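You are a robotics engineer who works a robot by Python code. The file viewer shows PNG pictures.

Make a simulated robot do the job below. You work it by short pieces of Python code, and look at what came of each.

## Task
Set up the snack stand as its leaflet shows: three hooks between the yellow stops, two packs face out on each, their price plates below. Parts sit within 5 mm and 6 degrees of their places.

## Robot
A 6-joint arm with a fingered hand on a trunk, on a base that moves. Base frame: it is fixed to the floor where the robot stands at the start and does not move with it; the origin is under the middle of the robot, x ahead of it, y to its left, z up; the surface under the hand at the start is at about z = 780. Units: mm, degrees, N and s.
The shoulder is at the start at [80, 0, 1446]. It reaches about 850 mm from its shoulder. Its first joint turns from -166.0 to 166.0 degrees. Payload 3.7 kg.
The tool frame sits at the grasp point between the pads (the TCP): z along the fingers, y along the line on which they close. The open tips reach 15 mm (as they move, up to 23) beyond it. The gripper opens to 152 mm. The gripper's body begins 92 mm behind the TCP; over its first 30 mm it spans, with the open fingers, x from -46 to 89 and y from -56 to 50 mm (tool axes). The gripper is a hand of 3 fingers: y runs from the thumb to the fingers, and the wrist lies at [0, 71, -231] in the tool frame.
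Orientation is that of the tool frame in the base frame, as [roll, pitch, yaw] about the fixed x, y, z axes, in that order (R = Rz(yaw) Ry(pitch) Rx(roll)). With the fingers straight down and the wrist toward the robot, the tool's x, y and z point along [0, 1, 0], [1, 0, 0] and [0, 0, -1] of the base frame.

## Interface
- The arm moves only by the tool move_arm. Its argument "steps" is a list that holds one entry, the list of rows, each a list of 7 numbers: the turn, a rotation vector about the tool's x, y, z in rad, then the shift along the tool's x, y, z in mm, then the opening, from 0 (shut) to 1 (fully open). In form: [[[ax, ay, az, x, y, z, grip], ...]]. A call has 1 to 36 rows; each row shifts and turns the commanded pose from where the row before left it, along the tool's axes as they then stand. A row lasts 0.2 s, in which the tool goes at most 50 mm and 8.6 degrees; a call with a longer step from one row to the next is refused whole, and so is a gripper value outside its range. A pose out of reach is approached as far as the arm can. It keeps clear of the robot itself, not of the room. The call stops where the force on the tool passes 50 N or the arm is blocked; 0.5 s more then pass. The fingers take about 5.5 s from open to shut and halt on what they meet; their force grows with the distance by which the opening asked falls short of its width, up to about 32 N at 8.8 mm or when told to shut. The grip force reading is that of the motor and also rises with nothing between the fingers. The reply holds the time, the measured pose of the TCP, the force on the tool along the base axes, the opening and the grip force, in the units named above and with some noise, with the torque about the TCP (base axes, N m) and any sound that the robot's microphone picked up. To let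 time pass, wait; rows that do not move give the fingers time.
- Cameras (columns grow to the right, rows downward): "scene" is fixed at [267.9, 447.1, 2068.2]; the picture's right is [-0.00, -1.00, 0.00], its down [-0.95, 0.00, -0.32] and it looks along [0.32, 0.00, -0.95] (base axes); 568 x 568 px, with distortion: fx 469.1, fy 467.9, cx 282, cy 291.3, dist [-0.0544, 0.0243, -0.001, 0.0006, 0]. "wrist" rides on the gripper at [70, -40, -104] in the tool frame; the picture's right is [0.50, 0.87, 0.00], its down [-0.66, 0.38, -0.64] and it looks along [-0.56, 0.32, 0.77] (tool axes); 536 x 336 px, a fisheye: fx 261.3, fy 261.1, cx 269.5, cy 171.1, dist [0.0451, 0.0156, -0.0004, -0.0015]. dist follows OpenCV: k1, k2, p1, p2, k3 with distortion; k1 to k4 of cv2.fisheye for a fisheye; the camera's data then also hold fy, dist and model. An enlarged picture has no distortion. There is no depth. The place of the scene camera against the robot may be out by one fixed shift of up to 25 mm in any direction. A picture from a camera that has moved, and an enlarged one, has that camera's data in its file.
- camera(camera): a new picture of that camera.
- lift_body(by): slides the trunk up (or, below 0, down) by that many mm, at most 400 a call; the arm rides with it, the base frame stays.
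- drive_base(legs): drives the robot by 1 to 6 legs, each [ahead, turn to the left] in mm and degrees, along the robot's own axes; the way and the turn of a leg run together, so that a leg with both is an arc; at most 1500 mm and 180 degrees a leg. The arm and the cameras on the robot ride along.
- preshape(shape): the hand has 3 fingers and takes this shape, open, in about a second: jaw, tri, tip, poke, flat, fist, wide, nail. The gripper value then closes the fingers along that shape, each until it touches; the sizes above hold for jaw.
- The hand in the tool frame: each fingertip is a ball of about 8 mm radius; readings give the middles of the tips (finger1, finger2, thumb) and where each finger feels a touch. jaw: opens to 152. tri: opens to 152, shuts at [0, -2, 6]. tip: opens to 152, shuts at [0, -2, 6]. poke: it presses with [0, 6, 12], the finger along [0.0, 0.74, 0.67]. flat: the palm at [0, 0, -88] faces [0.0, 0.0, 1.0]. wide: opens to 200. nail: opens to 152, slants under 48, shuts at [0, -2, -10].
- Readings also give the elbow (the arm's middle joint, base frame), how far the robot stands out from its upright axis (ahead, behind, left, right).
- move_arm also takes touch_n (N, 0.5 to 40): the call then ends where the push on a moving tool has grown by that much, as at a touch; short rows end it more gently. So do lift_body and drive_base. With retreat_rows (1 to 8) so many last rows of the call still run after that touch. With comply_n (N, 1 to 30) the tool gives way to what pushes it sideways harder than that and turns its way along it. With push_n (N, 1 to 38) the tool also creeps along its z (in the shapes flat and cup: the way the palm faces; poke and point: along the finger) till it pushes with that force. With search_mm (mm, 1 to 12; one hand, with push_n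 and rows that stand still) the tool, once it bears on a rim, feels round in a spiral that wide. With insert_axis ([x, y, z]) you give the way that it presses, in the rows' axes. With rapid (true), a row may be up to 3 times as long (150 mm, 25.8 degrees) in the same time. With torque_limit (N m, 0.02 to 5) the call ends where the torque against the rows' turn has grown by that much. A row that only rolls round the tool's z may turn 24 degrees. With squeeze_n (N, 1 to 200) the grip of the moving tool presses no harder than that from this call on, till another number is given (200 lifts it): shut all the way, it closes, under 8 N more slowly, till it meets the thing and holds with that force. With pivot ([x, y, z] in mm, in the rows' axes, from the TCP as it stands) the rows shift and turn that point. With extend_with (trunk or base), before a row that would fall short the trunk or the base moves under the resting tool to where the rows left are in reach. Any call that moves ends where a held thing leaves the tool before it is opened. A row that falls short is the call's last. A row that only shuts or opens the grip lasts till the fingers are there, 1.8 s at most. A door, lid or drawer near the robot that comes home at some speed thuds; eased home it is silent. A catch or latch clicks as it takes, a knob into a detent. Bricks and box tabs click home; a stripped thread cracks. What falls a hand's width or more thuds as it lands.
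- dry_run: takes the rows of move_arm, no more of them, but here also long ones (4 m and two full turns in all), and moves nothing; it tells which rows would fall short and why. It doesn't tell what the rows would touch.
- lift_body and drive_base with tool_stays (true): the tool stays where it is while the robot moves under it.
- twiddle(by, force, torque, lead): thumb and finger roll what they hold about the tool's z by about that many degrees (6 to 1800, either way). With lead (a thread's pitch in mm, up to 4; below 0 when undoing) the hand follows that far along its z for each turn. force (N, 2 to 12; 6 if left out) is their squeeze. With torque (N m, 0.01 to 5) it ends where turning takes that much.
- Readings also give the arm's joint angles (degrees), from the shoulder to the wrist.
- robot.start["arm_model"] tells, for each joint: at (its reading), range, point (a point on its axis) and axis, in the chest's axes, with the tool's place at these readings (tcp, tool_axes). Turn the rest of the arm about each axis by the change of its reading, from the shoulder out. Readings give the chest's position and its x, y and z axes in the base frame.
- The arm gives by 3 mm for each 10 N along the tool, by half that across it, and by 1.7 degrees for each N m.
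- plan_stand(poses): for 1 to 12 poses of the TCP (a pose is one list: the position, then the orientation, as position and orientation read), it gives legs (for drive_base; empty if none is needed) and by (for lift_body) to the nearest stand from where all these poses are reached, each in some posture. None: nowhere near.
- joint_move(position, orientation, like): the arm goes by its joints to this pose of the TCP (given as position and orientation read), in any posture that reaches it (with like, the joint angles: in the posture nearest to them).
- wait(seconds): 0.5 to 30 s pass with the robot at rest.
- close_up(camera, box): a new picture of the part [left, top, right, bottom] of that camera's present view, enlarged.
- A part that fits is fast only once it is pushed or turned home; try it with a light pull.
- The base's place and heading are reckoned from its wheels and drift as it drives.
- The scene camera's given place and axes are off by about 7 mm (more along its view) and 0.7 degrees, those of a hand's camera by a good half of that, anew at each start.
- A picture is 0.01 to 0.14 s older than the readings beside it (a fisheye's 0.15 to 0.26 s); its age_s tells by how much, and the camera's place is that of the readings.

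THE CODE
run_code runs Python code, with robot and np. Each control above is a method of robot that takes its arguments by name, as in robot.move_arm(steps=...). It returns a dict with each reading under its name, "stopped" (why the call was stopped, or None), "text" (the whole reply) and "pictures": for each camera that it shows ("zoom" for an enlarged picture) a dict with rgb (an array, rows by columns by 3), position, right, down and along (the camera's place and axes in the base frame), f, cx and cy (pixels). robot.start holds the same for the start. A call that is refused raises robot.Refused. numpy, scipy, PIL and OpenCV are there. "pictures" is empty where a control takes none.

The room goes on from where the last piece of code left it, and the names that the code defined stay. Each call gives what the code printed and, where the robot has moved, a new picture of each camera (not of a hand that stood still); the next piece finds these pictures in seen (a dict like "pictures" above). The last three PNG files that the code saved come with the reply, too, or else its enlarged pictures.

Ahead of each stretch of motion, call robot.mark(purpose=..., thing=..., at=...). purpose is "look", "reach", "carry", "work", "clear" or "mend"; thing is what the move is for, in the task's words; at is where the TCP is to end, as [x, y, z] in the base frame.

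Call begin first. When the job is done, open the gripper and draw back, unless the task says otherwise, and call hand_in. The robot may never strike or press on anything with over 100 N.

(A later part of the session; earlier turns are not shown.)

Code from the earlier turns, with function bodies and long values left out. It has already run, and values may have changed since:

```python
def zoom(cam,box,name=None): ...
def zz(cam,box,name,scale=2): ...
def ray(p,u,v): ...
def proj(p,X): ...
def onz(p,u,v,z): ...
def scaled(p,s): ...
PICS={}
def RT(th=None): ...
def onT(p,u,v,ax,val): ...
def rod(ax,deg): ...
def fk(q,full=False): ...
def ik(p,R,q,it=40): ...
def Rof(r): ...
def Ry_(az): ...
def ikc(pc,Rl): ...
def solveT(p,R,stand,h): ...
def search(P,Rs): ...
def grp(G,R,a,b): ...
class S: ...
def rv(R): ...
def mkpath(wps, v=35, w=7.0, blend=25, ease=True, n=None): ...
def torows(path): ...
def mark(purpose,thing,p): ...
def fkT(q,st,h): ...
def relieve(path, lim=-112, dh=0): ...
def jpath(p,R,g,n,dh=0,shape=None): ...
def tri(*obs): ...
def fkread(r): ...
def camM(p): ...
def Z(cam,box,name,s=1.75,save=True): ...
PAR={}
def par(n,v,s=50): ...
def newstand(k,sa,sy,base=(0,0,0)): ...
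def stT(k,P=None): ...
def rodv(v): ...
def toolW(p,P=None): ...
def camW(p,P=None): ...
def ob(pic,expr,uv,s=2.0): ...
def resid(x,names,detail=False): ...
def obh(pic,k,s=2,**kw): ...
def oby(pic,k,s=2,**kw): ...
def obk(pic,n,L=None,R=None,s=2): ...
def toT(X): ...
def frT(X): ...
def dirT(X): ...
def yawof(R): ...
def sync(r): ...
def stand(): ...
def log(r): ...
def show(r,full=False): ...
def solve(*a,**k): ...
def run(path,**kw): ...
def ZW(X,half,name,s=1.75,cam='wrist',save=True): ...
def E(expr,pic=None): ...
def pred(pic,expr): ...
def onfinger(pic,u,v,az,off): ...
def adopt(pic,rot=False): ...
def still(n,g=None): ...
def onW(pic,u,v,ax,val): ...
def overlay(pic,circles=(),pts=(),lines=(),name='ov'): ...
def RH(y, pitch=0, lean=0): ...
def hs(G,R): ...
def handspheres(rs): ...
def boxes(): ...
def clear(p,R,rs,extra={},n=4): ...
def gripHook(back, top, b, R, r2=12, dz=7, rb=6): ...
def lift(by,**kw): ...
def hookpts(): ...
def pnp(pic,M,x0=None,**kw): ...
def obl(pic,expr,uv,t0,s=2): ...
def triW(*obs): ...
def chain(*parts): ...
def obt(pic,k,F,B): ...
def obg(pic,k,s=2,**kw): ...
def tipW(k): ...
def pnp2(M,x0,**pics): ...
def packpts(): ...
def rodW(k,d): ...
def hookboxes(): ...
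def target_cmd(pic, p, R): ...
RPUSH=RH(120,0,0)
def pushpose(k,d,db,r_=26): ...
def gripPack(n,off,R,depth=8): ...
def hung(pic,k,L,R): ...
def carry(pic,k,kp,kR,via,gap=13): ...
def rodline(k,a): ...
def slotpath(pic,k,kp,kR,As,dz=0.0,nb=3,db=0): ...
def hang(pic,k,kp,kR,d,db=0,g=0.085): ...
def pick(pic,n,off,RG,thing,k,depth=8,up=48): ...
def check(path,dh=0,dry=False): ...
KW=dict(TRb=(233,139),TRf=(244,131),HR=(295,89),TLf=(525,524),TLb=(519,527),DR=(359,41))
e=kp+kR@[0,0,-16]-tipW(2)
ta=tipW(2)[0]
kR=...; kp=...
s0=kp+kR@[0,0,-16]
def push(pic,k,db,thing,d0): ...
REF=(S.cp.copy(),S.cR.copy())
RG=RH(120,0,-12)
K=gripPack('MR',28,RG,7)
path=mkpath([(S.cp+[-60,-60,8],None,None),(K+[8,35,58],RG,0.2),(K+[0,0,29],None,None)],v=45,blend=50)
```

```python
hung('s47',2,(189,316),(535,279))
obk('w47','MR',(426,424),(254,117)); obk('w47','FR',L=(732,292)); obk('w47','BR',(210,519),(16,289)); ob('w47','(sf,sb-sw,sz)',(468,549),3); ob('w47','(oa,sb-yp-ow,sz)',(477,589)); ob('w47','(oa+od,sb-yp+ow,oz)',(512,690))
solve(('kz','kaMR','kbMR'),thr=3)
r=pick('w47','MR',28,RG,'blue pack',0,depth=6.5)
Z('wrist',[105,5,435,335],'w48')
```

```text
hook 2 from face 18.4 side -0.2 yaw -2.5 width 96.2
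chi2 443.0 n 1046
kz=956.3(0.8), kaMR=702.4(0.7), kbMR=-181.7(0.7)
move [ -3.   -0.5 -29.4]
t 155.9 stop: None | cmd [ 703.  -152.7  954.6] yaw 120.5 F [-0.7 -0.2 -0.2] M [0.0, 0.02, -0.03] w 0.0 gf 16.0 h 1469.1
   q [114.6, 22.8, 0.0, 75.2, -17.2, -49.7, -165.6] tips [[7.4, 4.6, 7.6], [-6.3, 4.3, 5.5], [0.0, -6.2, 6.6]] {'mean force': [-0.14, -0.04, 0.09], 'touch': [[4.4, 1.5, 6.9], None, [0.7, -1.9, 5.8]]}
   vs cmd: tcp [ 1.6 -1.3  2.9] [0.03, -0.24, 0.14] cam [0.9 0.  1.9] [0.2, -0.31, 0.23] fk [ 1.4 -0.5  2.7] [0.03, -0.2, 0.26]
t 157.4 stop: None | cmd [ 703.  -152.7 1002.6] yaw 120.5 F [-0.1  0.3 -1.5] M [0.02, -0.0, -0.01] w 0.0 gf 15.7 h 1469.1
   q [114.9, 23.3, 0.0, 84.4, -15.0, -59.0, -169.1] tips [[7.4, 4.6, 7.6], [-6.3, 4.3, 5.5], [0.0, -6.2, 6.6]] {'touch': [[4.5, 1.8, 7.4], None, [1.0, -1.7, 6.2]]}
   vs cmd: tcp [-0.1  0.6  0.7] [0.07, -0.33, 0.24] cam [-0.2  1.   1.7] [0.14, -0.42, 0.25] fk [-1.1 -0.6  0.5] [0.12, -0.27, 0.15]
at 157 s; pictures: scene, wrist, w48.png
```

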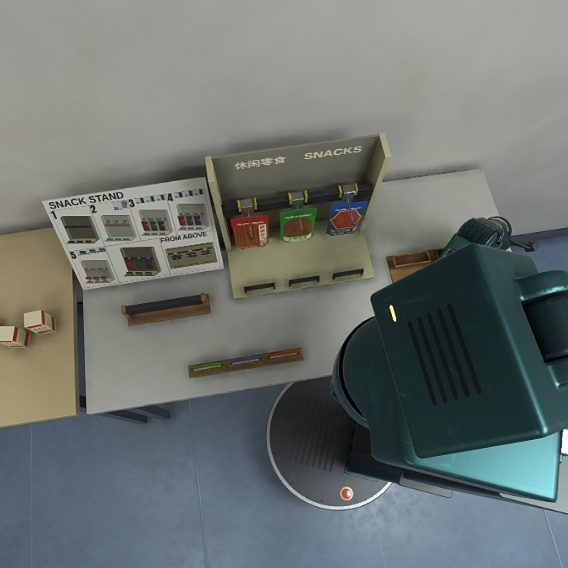

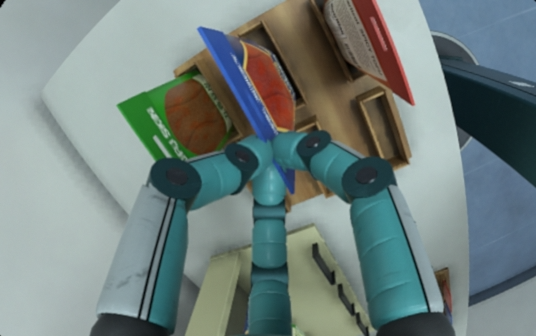

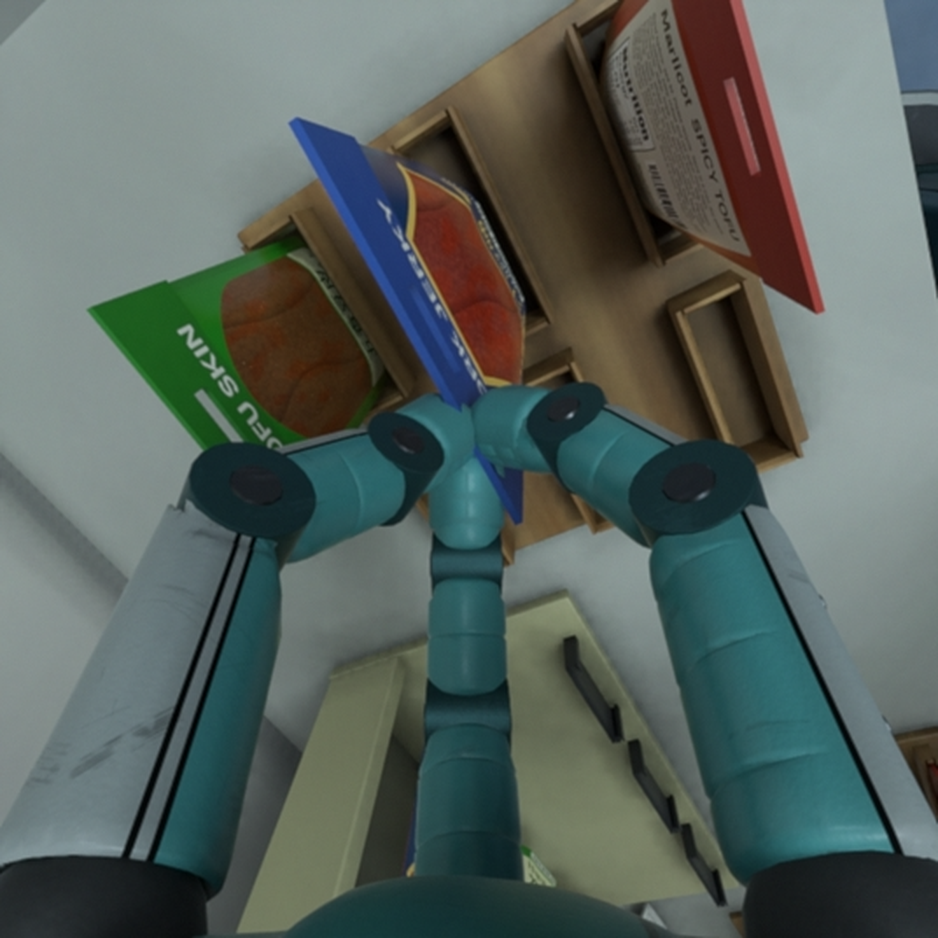

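```python
obk('w48','FR',L=(820,311)); obk('w48','BR',R=(89,310)); ob('w48','(sf,sb-sw,sz)',(567,591),3); solve(('kz',),thr=3)
KW=dict(TRb=(288,124),TRf=(298,117),HR=(352,137),TLf=(523,520),TLb=(517,523))
kp,kR=pnp('w48',packpts(),**KW)
tp,tR=toolW(PICS['w48']); print([kR.T@(tp+tR@t-kp) for t in np.array(r['fingertips'])])
Z('wrist',[235,110,315,190],'w48b',1.2)
```

```text
chi2 471.0 n 1052
kz=956.6(0.8)
w48 pos [ 698.4 -180.9  998.6] rel [ -4.1 -28.2  -2.4] rot(roll,pitch,yaw) [ 2.9 -2.5 -0.4] sd [0.2 0.3 0.4 0.6 0.6 0.3] res 1.2
[array([-5. , 26.5, -6.3]), array([ 7. , 33.5, -6.4]), array([ 6.9, 21.4, -4.3])]
at 157 s; pictures: w48b.png
```

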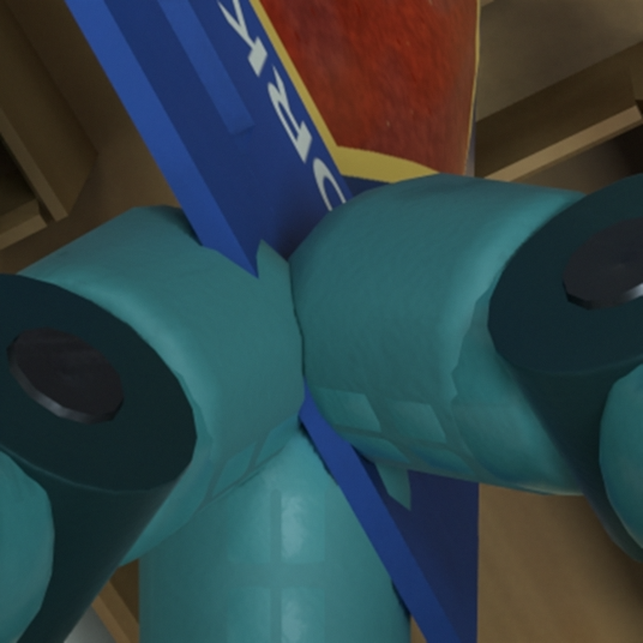

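```python
def carry(pic,k,kp,kR,via,gap=13,v=35):
    tp,tR=toolW(PICS[pic]); slotT=tR.T@(kp+kR@[0,0,-16]-tp); R2=rodv([-1,0,0])@kR.T@tR
    p,R=target_cmd(pic,tipW(k)+[-gap,0,1.3]-R2@slotT,R2)
    path=chain(lambda:mkpath([(x,None,None) for x in via]+[(p+[-48,-12,0],R,None),(p+[-5,0,0],None,None)],v=v,blend=40),lambda:[(p+[-2,0,0],R,0.0),(p,R,0.0)])
    check(path,dry=False); return run(path)
r=carry('w48',0,kp,kR,[S.cp+[12,150,18]],v=32)
Z('wrist',[105,5,435,335],'w49'); Z('scene',[320,190,400,270],'s49',1.2)
```

```text
rows 16 min margin 4.2 at row 0 [ 113.4   22.     0.    86.7  -16.4  -60.5 -167.8] last [  63.5   22.     0.    91.1  -49.4  -89.6 -132.5] 476
t 161.2 stop: None | cmd [ 825.   172.1 1030.2] yaw 121.7 F [ 0.4 -0.5 -0.5] M [0.04, -0.01, 0.03] w 0.0 gf 16.2 h 1469.1
   q [63.6, 22.1, 0.0, 90.8, -49.7, -89.4, -132.3] tips [[7.4, 4.6, 7.6], [-6.3, 4.3, 5.5], [0.0, -6.2, 6.6]] {'touch': [[3.8, 2.2, 7.6], None, [0.5, -2.1, 6.0]]}
   vs cmd: tcp [ 1.6 -0.3  0.2] [-0.22, -0.15, -0.08] cam [ 0.  -1.3 -0.4] [-0.29, -0.12, -0.17] fk [ 0.7 -1.3  0.1] [-0.28, -0.07, -0.13]
at 161 s; pictures: scene, wrist, w49.png, s49.png
```

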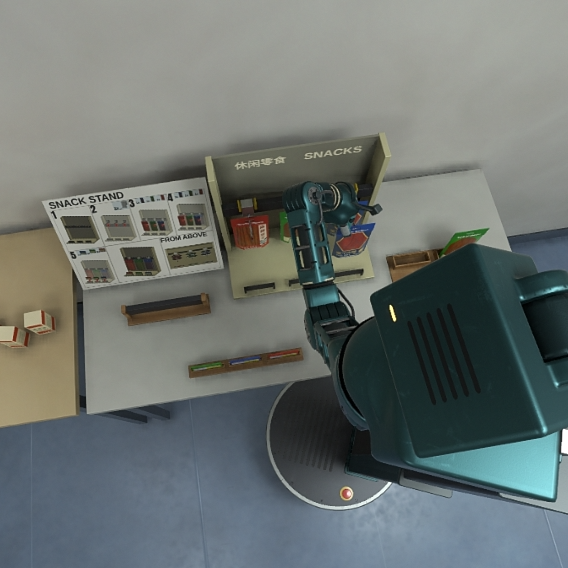

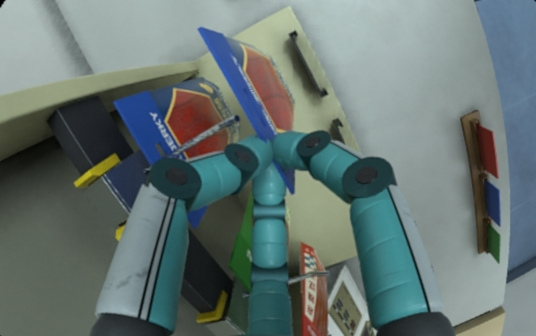

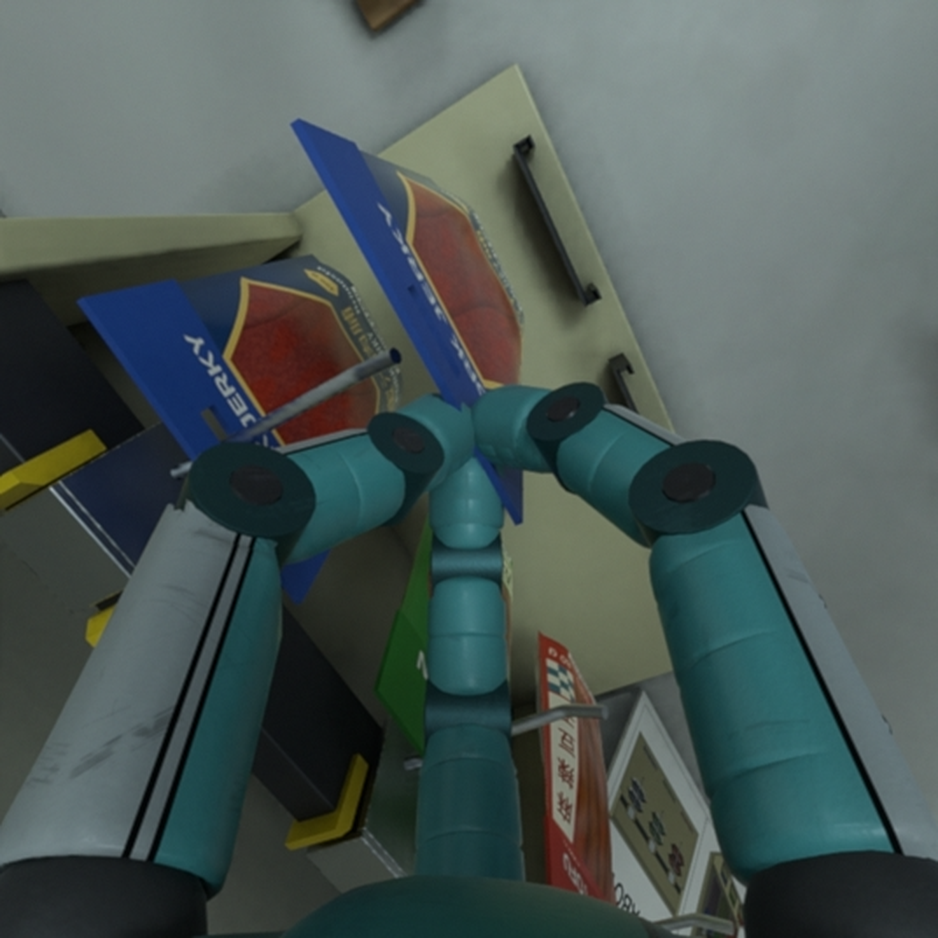

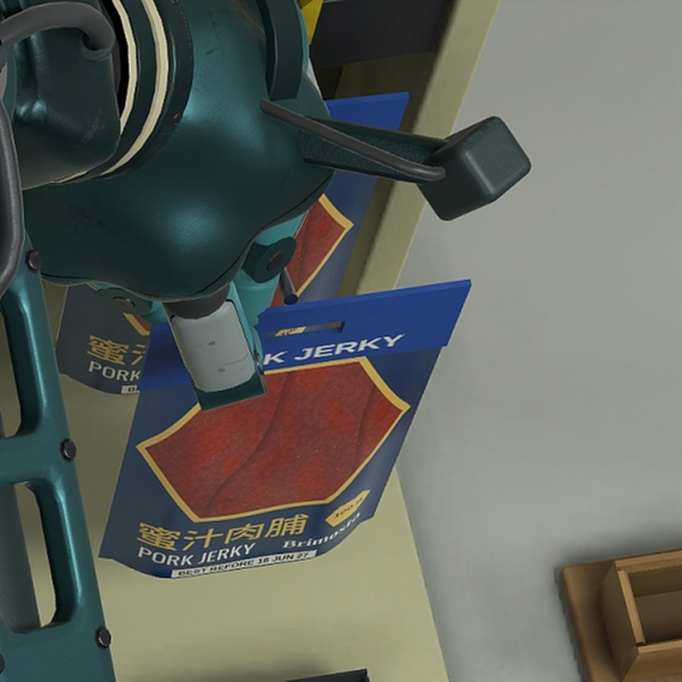

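```python
obg('w49',0,tip=(395,356),bend=(355,374),root=(173,473),FR=(50,488)); obg('w49',1,tip=(605,713),root=(407,765),FR=(361,835),bend=(566,711))
ob('w49','(oa+od,sb-yp+ow,oz)',(585,305)); ob('w49','(oa,sb-yp+ow,oz)',(602,297)); ob('w49','(sf,sb-sw,sz)',(517,63),3)
solve(('gz',),thr=3)
KW=dict(TRb=(290,125),TRf=(300,118),HR=(355,140),TLf=(523,521),TLb=(517,524))
kp,kR=pnp2(packpts(),kp*0+tipW(0),w49=KW,s49=dict(TRb=(470,278),TRf=(472,284),HR=(447,345),S1R=(345,320),HL=(139,390),DL=(98,556),DR=(372,517)))
e=kp+kR@[0,0,-16]-tipW(0); print('slot-tip',e,triW(('w49',395,356),('s49',291,299)),tipW(0))
ta=tipW(0)[0]
path=slotpath('w49',0,kp,kR,ta+np.array([-10,-7,-4,-0.5,3,6]),dz=0.8); r=run(path)
Z('wrist',[105,5,435,335],'w50'); Z('scene',[320,190,400,270],'s50',1.2)
```

```text
chi2 482.4 n 1074
gz=1042.5(0.7)
pos [ 821.6  142.7 1030.2] rot [ 0.4  0.8 -0.3] res [-1, -1, -2, -1, 1, 0, 1, 0, -1, 1, -1, 1, -2, 1, -1, 1, 0, 1, -2, 0, 4, 0, -3, 0]
slot-tip [-12.3  -0.7   3.1] (array([ 833.2,  143.5, 1012. ]), [0.1, 0.1]) [ 833.7  143.5 1011.1]
t 162.9 stop: None | cmd [ 843.   172.9 1025.6] yaw 121.9 F [-0.6  0.2 -2.3] M [0.04, -0.02, -0.03] w 0.0 gf 15.6 h 1469.1
   q [63.6, 24.3, 0.0, 86.4, -49.6, -87.1, -130.3] tips [[7.4, 4.6, 7.6], [-6.3, 4.3, 5.5], [0.0, -6.2, 6.6]] {'touch': [[3.7, 2.2, 7.8], None, [1.2, -1.9, 5.5]]}
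   vs cmd: tcp [ 0.8 -0.9  2.2] [0.14, -0.13, 0.02] cam [ 0.5 -1.5  1.3] [0.13, -0.1, -0.06] fk [ 0.7 -1.2  1.6] [0.09, -0.05, 0.09]
at 163 s; pictures: scene, wrist, w50.png, s50.png
```

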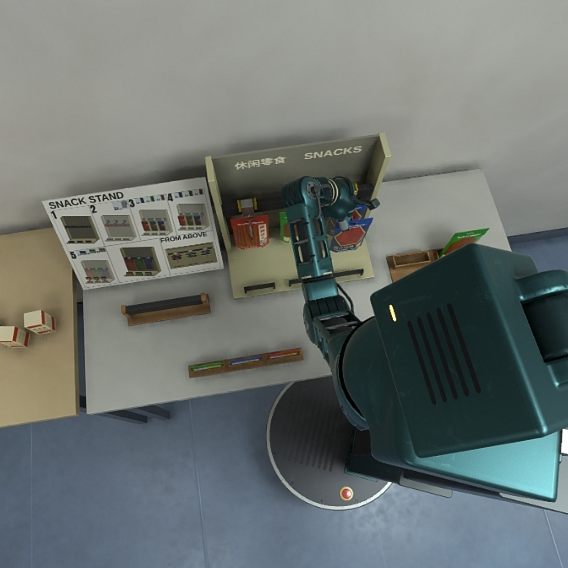

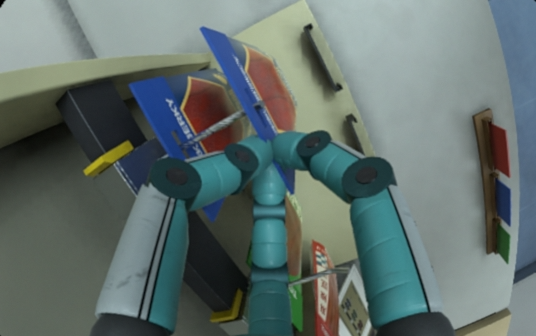

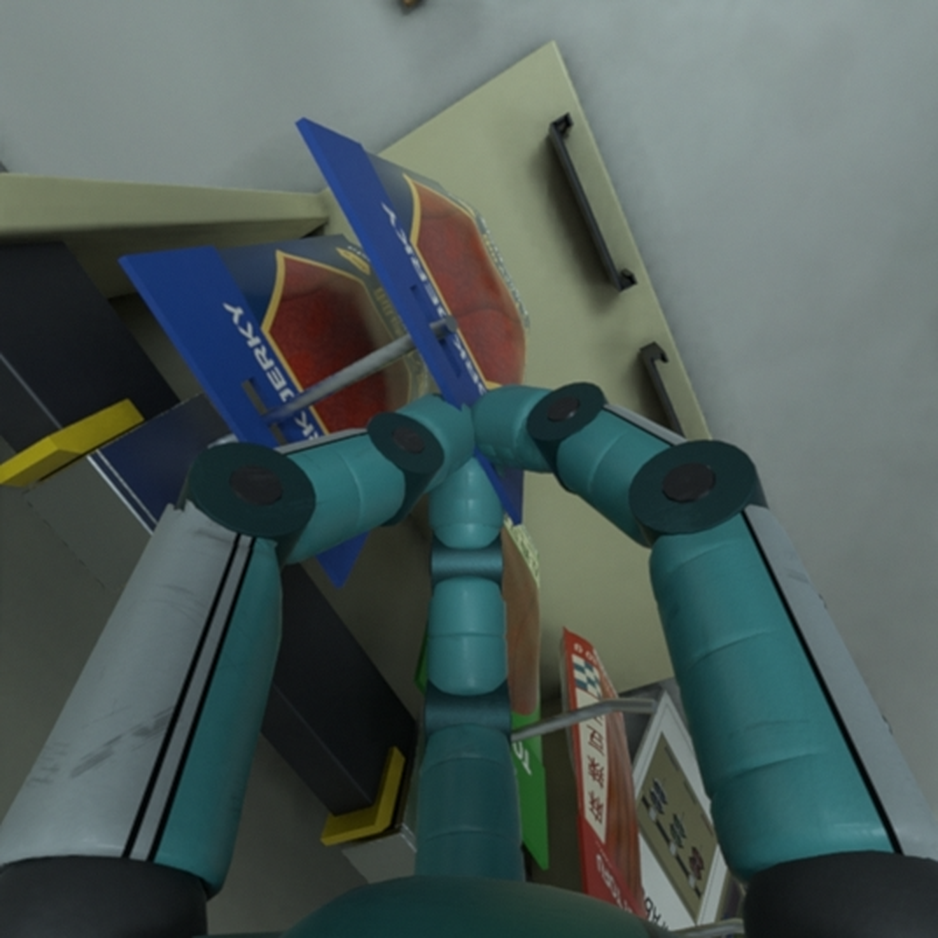

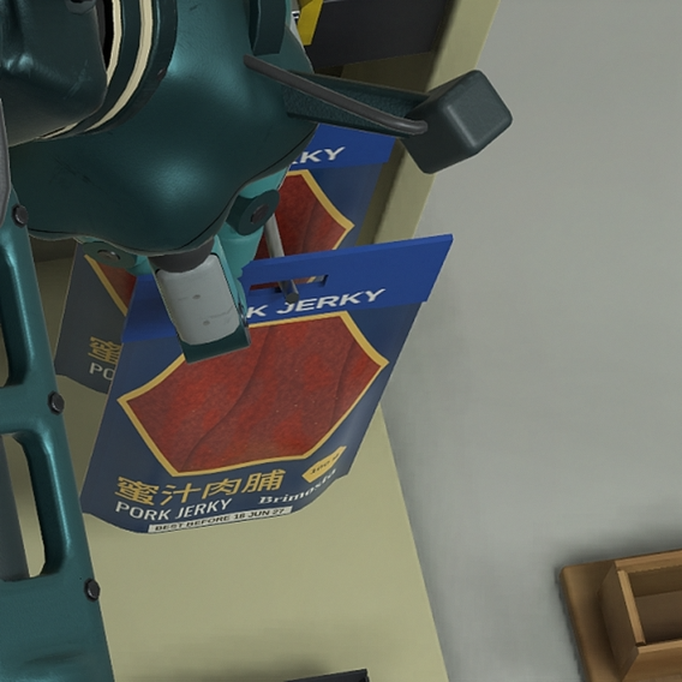

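```python
obg('w50',0,tip=(451,325),FR=(89,459)); obg('w50',1,tip=(656,708),FR=(399,829),bend=(610,705))
ob('w50','(oa+od,sb-yp+ow,oz)',(619,292)); ob('w50','(oa,sb-yp+ow,oz)',(637,283)); ob('w50','(sf,sb-sw,sz)',(554,39),3)
solve(('gz',),thr=3)
KW=dict(TRb=(295,124),TRf=(305,117),HR=(360,143),TLf=(523,522),TLb=(517,525))
kp,kR=pnp2(packpts(),kp,w50=KW,s50=dict(TRb=(451,233),TRf=(453,239),HR=(426,300),S1R=(328,274),HL=(119,343),DL=(79,511),DR=(351,473)))
s0=kp+kR@[0,0,-16]; print('slot-rod',s0-rodline(0,s0[0]),s0[0]-ta)
def slide(pic,k,kp,kR,d,db=0):
    a0=(kp+kR@[0,0,-16])[0]; a1=PAR['ga']-d; fr=np.array([.06,.2,.38,.58,.78,.93,1]); As=a0+(a1-a0)*fr
    return run(slotpath(pic,k,kp,kR,As,dz=[0,0,0,0,0,-1,-1.8],db=db,nb=2))
r=slide('w50',0,kp,kR,45)
Z('wrist',[105,5,435,335],'w51'); Z('scene',[320,180,400,260],'s51',1.2)
```

```text
chi2 489.1 n 1090
gz=1042.5(0.7)
pos [ 838.5  143.3 1026.6] rot [ 1.   0.2 -0.2] res [-2, 1, -3, 1, 0, 0, 1, 2, -2, 2, 0, 2, 0, 3, 2, 2, 0, 3, 3, 2, 4, -1, -3, 0]
slot-rod [0.  0.1 1.2] 4.773591557966029
t 164.8 stop: None | cmd [ 870.9  173.1 1018.9] yaw 122.2 F [-0.6 -0.5 -0.4] M [0.0, 0.02, -0.02] w 0.0 gf 16.2 h 1469.1
   q [63.1, 28.9, 0.0, 76.2, -51.4, -83.4, -125.8] tips [[7.4, 4.6, 7.6], [-6.3, 4.3, 5.5], [0.0, -6.2, 6.6]] {'touch': [[3.6, 2.2, 6.6], None, [1.0, -1.4, 6.2]]}
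   vs cmd: tcp [0.9 0.  0.6] [-0.18, -0.02, 0.02] cam [0.5 0.3 0.2] [-0.05, -0.19, 0.1] fk [ 1.5 -0.9  0.8] [-0.24, -0.17, -0.05]
at 165 s; pictures: scene, wrist, w51.png, s51.png
```

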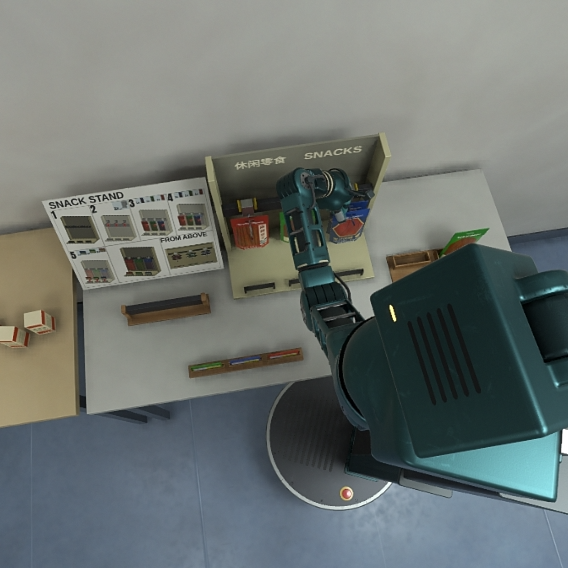

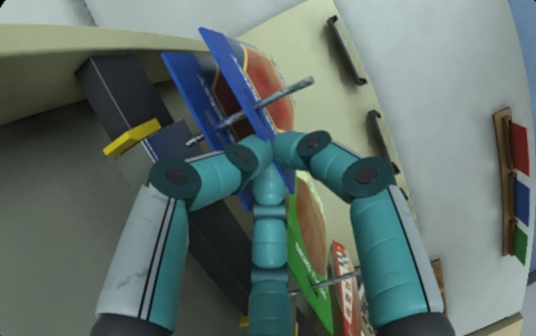

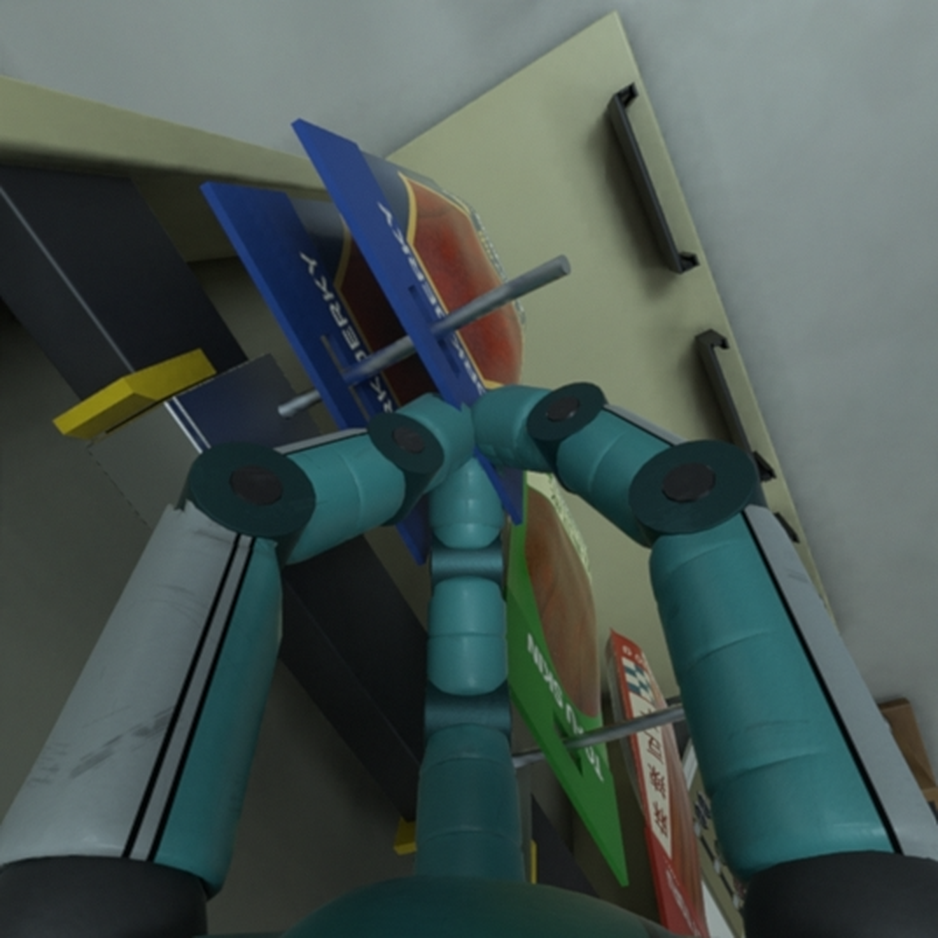

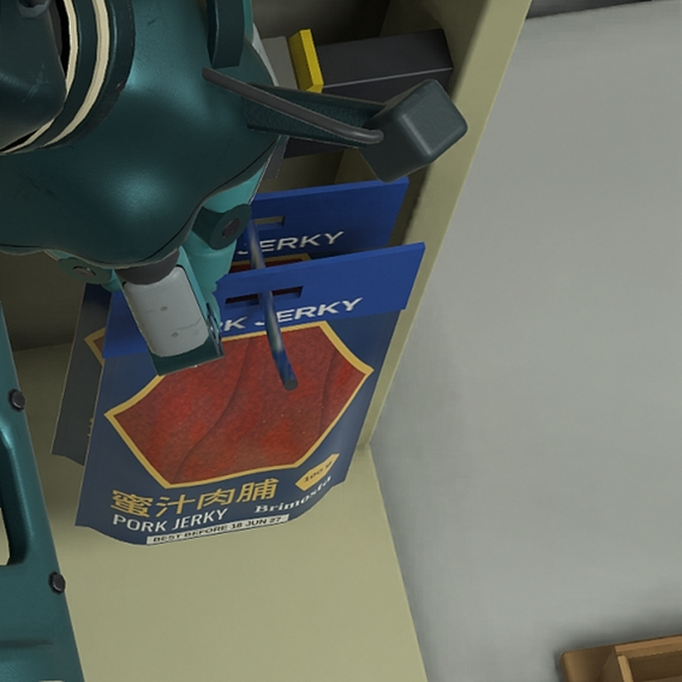

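```python
obg('w51',0,tip=(565,265),FR=(167,403),root=(282,411),DR=(270,353))
ob('w51','(oa+od,sb-yp+ow,oz)',(679,275)); ob('w51','(oa,sb-yp+ow,oz)',(699,265)); ob('w51','(sf,sb-sw,sz)',(616,11),3)
solve(('gz',),thr=3)
KW=dict(TRb=(290,125),TRf=(300,118),HR=(357,144),TLf=(522,521),TLb=(516,524))
kp,kR=pnp2(packpts(),kp,w51=KW,s51=dict(TRb=(424,242),TRf=(426,248),HR=(404,308),S1R=(304,285),HL=(103,358),DL=(74,525),DR=(346,480)))
s0=kp+kR@[0,0,-14]; e=s0-rodW(0,44); print('slot-rod',e)
def release(thing):
    mark('clear',thing,S.cp+[-1,0,24])
    return run(chain(lambda:still(2,0.083),lambda:mkpath([(S.cp+[-0.8,0,24],None,None)],v=10)))
if abs(e[0])<3 and abs(e[1])<2 and abs(e[2])<2:
    r=release('blue pack'); S.cp=S.mp.copy()
    RG=RH(120,0,-10); K=gripPack('BR',28,RG,7)
    mark('reach','green pack',K)
    path=mkpath([(S.cp+[-55,-35,8],None,0.14),(K+[5,35,55],RG,0.2),(K+[0,0,29],None,None)],v=40,blend=45); check(path,dry=True)
    print(min(clear(p,R,(22,)*3,hookboxes())[0][1] for p,R,g in path))
    r=run(path)
    Z('wrist',[120,0,420,300],'w52',1.4); Z('scene',[310,175,390,255],'s52',1.3)
    for n in ('BR',): print(n,pred('w52','(ka%s,kb%s+kw,kz)'%(n,n)),pred('w52','(ka%s,kb%s-kw,kz)'%(n,n)))
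```

```text
chi2 493.1 n 1104
gz=1042.4(0.7)
pos [ 867.9  143.9 1019.3] rot [-1.1 -0.1  0.4] res [0, 0, -1, 1, -1, -3, 1, 0, -1, 1, -1, 0, -1, 1, 1, 1, -1, 2, 0, 1, 5, -1, -5, 1]
slot-rod [ 0.4  0.1 -0.8]
t 167.4 stop: None | cmd [ 870.1  173.1 1042.9] yaw 122.2 F [0.8 0.6 0.2] M [0.02, -0.0, -0.03] w 13.0 gf 0.1 h 1469.1
   q [63.1, 29.3, 0.0, 80.7, -51.1, -86.5, -129.7] tips [[12.9, 8.1, 7.2], [-12.9, 7.3, 6.2], [-0.8, -15.1, 5.7]] {}
   vs cmd: tcp [ 0.5 -0.1 -0.2] [-0.26, -0.07, 0.04] cam [-0.3 -0.4  1.1] [-0.11, -0.19, 0.07] fk [ 0.1 -1.2  0.6] [-0.29, -0.11, -0.05]
rows 11 min margin 16.8 at row 9 [ 106.    35.8    0.    61.2  -23.3  -53.4 -155.2] last [ 107.2   37.5    0.    56.   -23.4  -49.7 -154.9] 567
every row is in reach
(19.4, 'f150.2')
t 170.0 stop: None | cmd [ 796.  -152.1  984.3] yaw 120.4 F [0.1 0.1 0.2] M [0.0, -0.03, -0.01] w 30.0 gf 0.0 h 1469.1
   q [107.4, 37.3, 0.0, 57.1, -22.9, -50.2, -155.4] tips [[20.0, 11.4, 6.4], [-20.8, 11.4, 5.9], [0.3, -24.5, 6.0]] {}
   vs cmd: tcp [-0.1 -0.   3.5] [-0.01, -0.22, -0.15] cam [-1.3 -0.7  2.7] [-0.02, -0.33, 0.01] fk [-0.9 -0.7  3.4] [0.01, -0.22, -0.02]
BR [415.3 427. ] [239.6 127.9]
at 170 s; pictures: scene, wrist, w52.png, s52.png
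```

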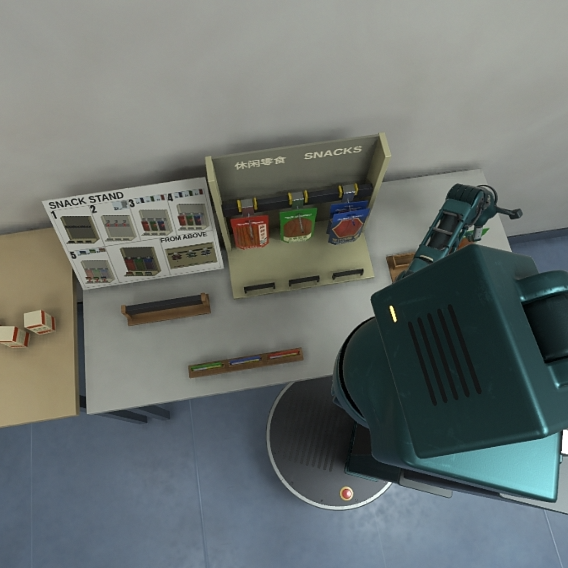

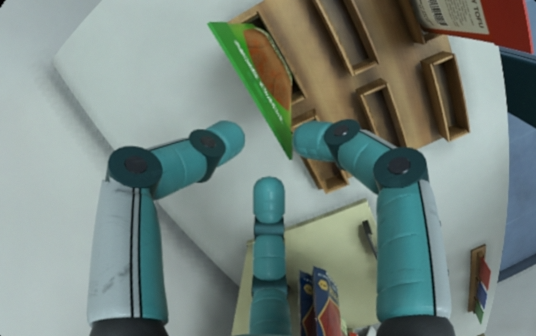

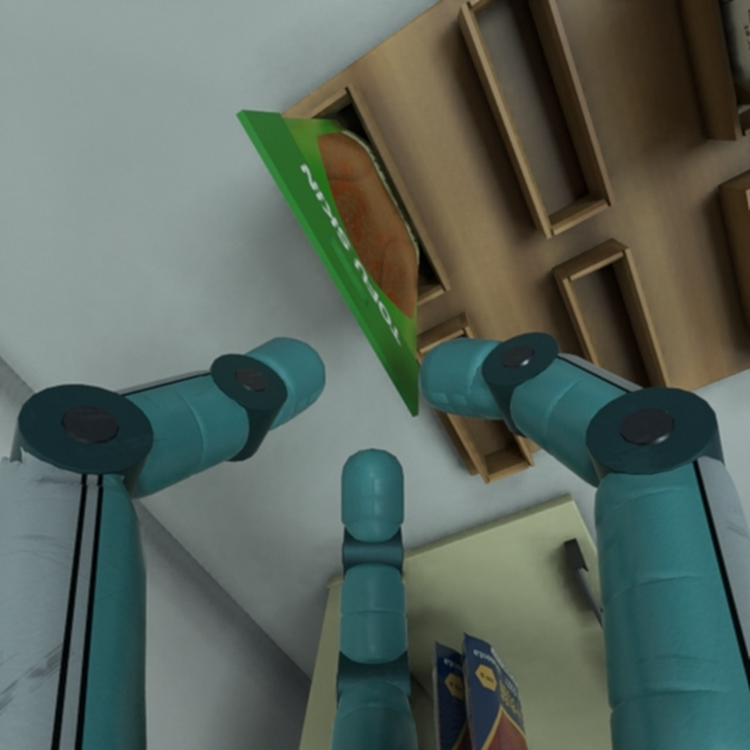

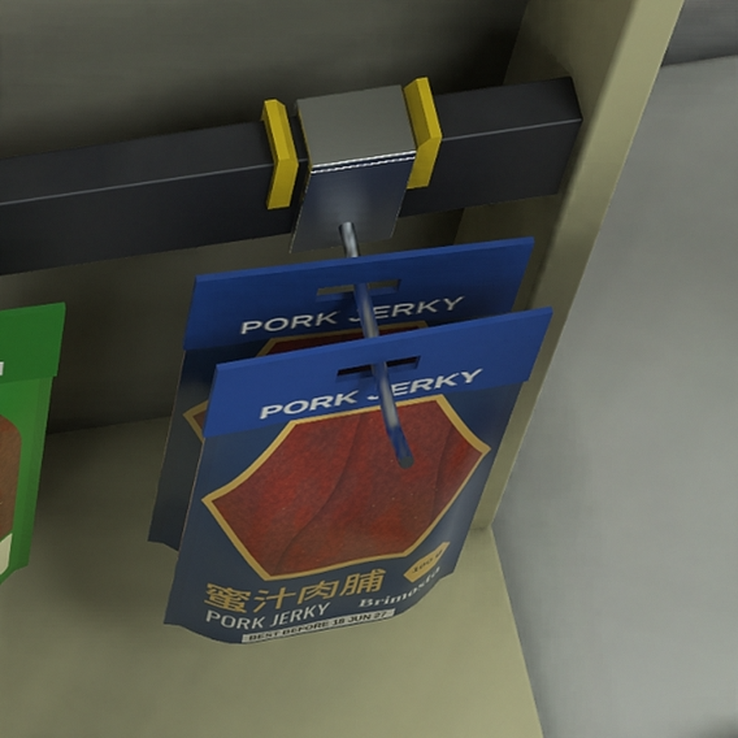

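```python
hung('s52',0,(195,275),(534,237)); hung('s52',0,(215,363),(552,307))
obk('w52','BR',(416,415),(239,112)); ob('w52','(sf,sb-sw,sz)',(571,493),3); ob('w52','(oa,sb-yp-ow,sz)',(576,537))
solve(('kz','kaBR','kbBR'),thr=3)
r=pick('w52','BR',28,RG,'green pack',1,depth=7.5)
Z('wrist',[105,5,435,335],'w53')
```

```text
hook 0 from face 18.8 side -1.0 yaw -2.2 width 96.5
hook 0 from face 44.1 side -1.0 yaw 1.1 width 96.4
chi2 510.7 n 1112
kz=956.6(0.8), kaBR=792.5(0.7), kbBR=-181.5(0.6)
move [ -0.2  -2.1 -33.4]
t 173.1 stop: None | cmd [ 795.9 -154.2  950.8] yaw 120.4 F [-0.2  0.1 -0.2] M [0.01, -0.02, -0.01] w 1.6 gf 16.1 h 1469.1
   q [107.2, 39.4, 0.0, 45.5, -27.6, -41.9, -149.6] tips [[9.3, 5.1, 5.6], [-6.4, 3.1, 4.2], [0.2, -6.1, 4.7]] {'mean force': [-0.1, -0.31, 0.25], 'touch': [[4.3, 2.3, 4.7], None, None]}
   vs cmd: tcp [ 0.2 -0.   3. ] [-0.15, 0.01, 0.1] cam [ 0.9 -0.4  2.3] [-0.04, -0.06, 0.07] fk [ 0.4 -0.7  2.6] [-0.14, -0.0, -0.01]
t 174.7 stop: None | cmd [ 795.9 -154.2  998.8] yaw 120.4 F [-0.9 -1.5 -0.5] M [0.04, -0.04, 0.01] w 0.8 gf 16.2 h 1469.1
   q [107.2, 37.6, 0.0, 59.6, -22.8, -52.9, -156.7] tips [[9.3, 5.1, 5.6], [-6.4, 3.1, 4.2], [0.2, -6.1, 4.7]] {'touch': [[3.7, 2.1, 5.2], None, None]}
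   vs cmd: tcp [0.3 0.7 3.6] [-0.15, 0.01, -0.0] cam [0.3 0.4 2.5] [-0.11, -0.11, 0.03] fk [-0.1 -0.3  3.5] [-0.25, -0.08, 0.05]
at 175 s; pictures: scene, wrist, w53.png
```

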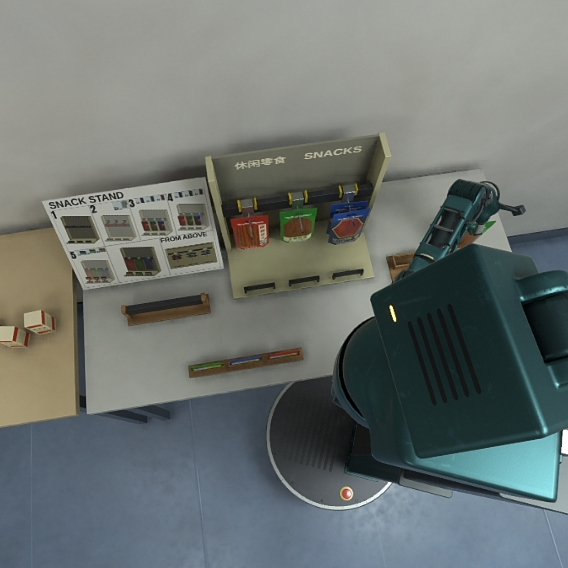

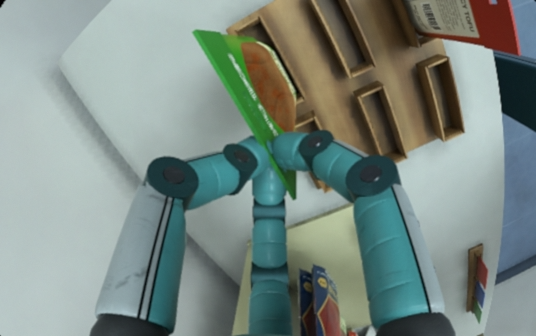

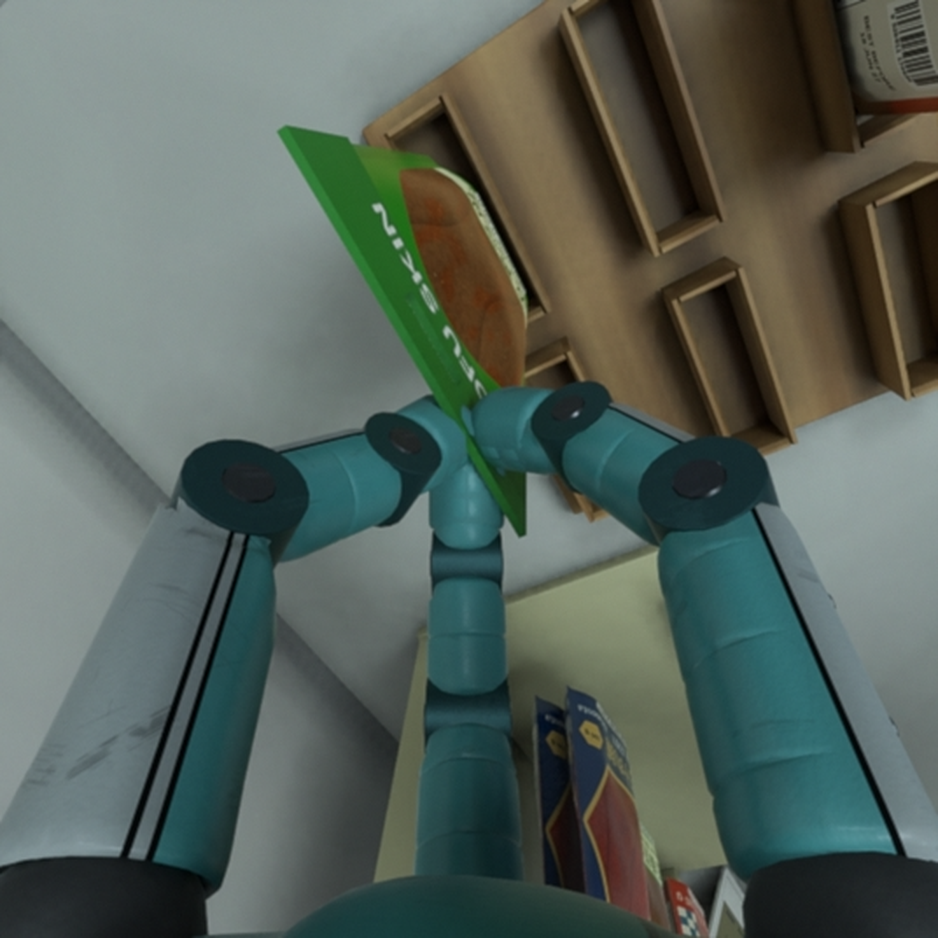

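```python
KW=dict(TRb=(276,132),TRf=(286,124),HR=(348,138),TLf=(526,534),TLb=(520,537),DR=(431,156))
kp,kR=pnp('w53',packpts(),**KW)
r=carry('w53',1,kp,kR,[S.cp+[-18,150,18]],v=35)
Z('wrist',[105,5,435,335],'w54'); Z('scene',[265,192,345,272],'s54',1.2)
```

```text
w53 pos [ 792.3 -180.7 1003.7] rel [ -4.  -26.9   2.4] rot(roll,pitch,yaw) [ 3.1  0.1 -0. ] sd [0.2 0.2 0.4 0.2 0.2 0.2] res 2.4
rows 18 min margin 13.4 at row 13 [  46.7   17.2    0.    97.3  -54.  -101.6 -121.4] last [  46.7   24.3    0.    86.   -53.4  -99.  -117.9] 492
t 178.9 stop: None | cmd [ 824.3  302.8 1021.7] yaw 120.8 F [ 0.2  0.5 -0.5] M [0.0, 0.01, 0.04] w 0.8 gf 15.7 h 1469.1
   q [46.7, 24.3, 0.0, 86.1, -53.4, -98.8, -117.9] tips [[9.3, 5.1, 5.6], [-6.4, 3.1, 4.2], [0.2, -6.1, 4.7]] {'touch': [[4.0, 1.6, 6.1], None, None]}
   vs cmd: tcp [ 1.3  1.  -1.3] [0.12, -0.17, 0.07] cam [-0.3  0.2  1.1] [0.13, -0.28, 0.1] fk [1.1 0.6 0.7] [0.05, -0.22, 0.17]
at 179 s; pictures: scene, wrist, w54.png, s54.png
```

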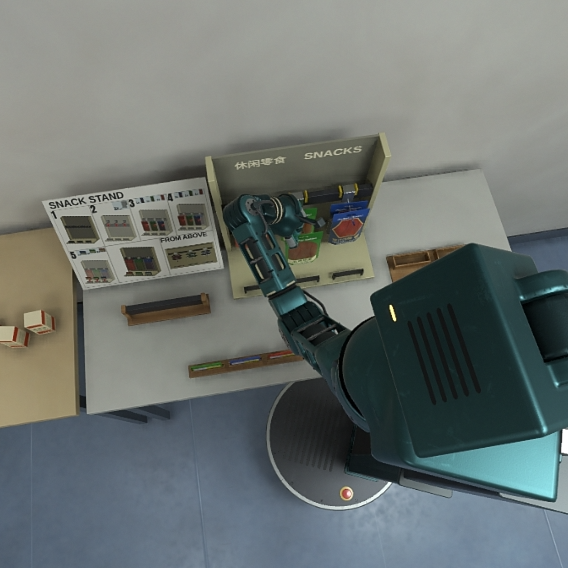

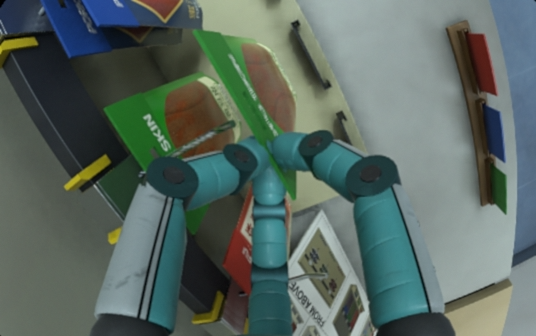

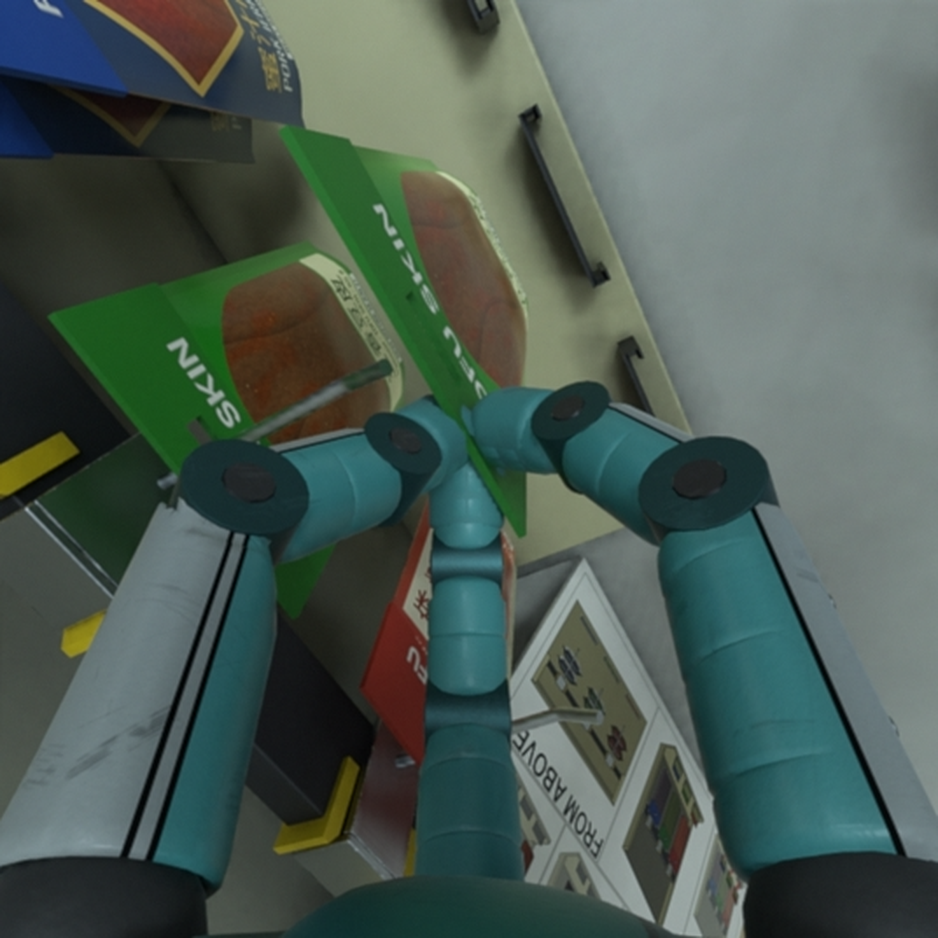

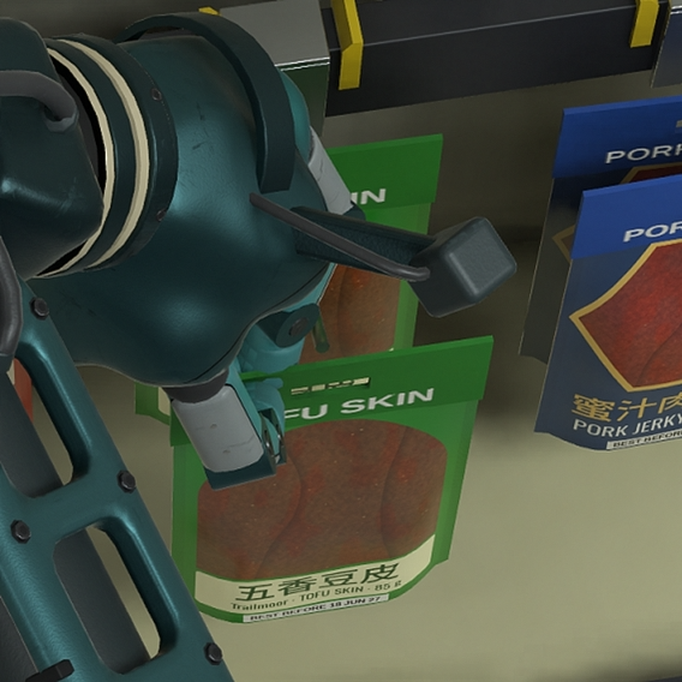

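```python
obg('w54',1,tip=(387,368),bend=(346,386),root=(161,484),FR=(25,507)); obg('w54',2,tip=(601,718),root=(398,763),FR=(347,838),bend=(558,715))
ob('w54','(oa+od,sb+ow,oz)',(593,287)); ob('w54','(oa,sb+ow,oz)',(610,278)); ob('w54','(oa+od,sb-yp+ow,oz)',(479,33))
solve(('gz',),thr=3)
KW=dict(TRb=(277,133),TRf=(287,125),HR=(349,139),TLf=(526,534),TLb=(520,537),DR=(433,161))
kp,kR=pnp2(packpts(),tipW(1),w54=KW,s54=dict(TRb=(493,335),TRf=(494,341),HR=(482,398),S1R=(370,376),HL=(169,445),DR=(448,559)))
e=kp+kR@[0,0,-16]-tipW(1); print('slot-tip',e,triW(('w54',387,368),('s54',322,347)),tipW(1))
ta=tipW(1)[0]
path=slotpath('w54',1,kp,kR,ta+np.array([-10,-7,-4,-0.5,3,6]),dz=0.6); r=run(path)
Z('wrist',[105,5,435,335],'w55'); Z('scene',[265,192,345,272],'s55',1.2)
```

```text
chi2 546.6 n 1134
gz=1042.6(0.7)
  bad w54 (oa+od,sb-yp+ow,oz) [-2.7 -9.6]
pos [ 820.7  276.4 1025.8] rot [-0.3 -0.   0.1] res [0, 0, 0, 1, 0, -1, 1, 1, -2, 1, 0, 0, -2, 0, -1, 1, 1, 0, 1, 2, 2, 1, -1, -1]
slot-tip [-12.9  -0.   -1.4] (array([ 833.1,  276.5, 1011.4]), [0.1, 0.1]) [ 833.6  276.3 1011.2]
t 180.5 stop: None | cmd [ 843.3  302.7 1021.6] yaw 120.7 F [-0.1  0.  -1.4] M [0.06, -0.0, 0.01] w 0.8 gf 15.7 h 1469.1
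   q [47.6, 27.4, 0.0, 80.8, -52.9, -96.9, -116.7] tips [[9.3, 5.1, 5.6], [-6.4, 3.1, 4.2], [0.2, -6.1, 4.7]] {'touch': [[4.3, 2.2, 6.6], None, None]}
   vs cmd: tcp [1.7 0.1 0.3] [-0.17, -0.21, 0.18] cam [0.4 1.2 0.9] [-0.05, -0.33, 0.26] fk [ 0.7 -0.1  0.5] [-0.23, -0.14, 0.26]
at 181 s; pictures: scene, wrist, w55.png, s55.png
```

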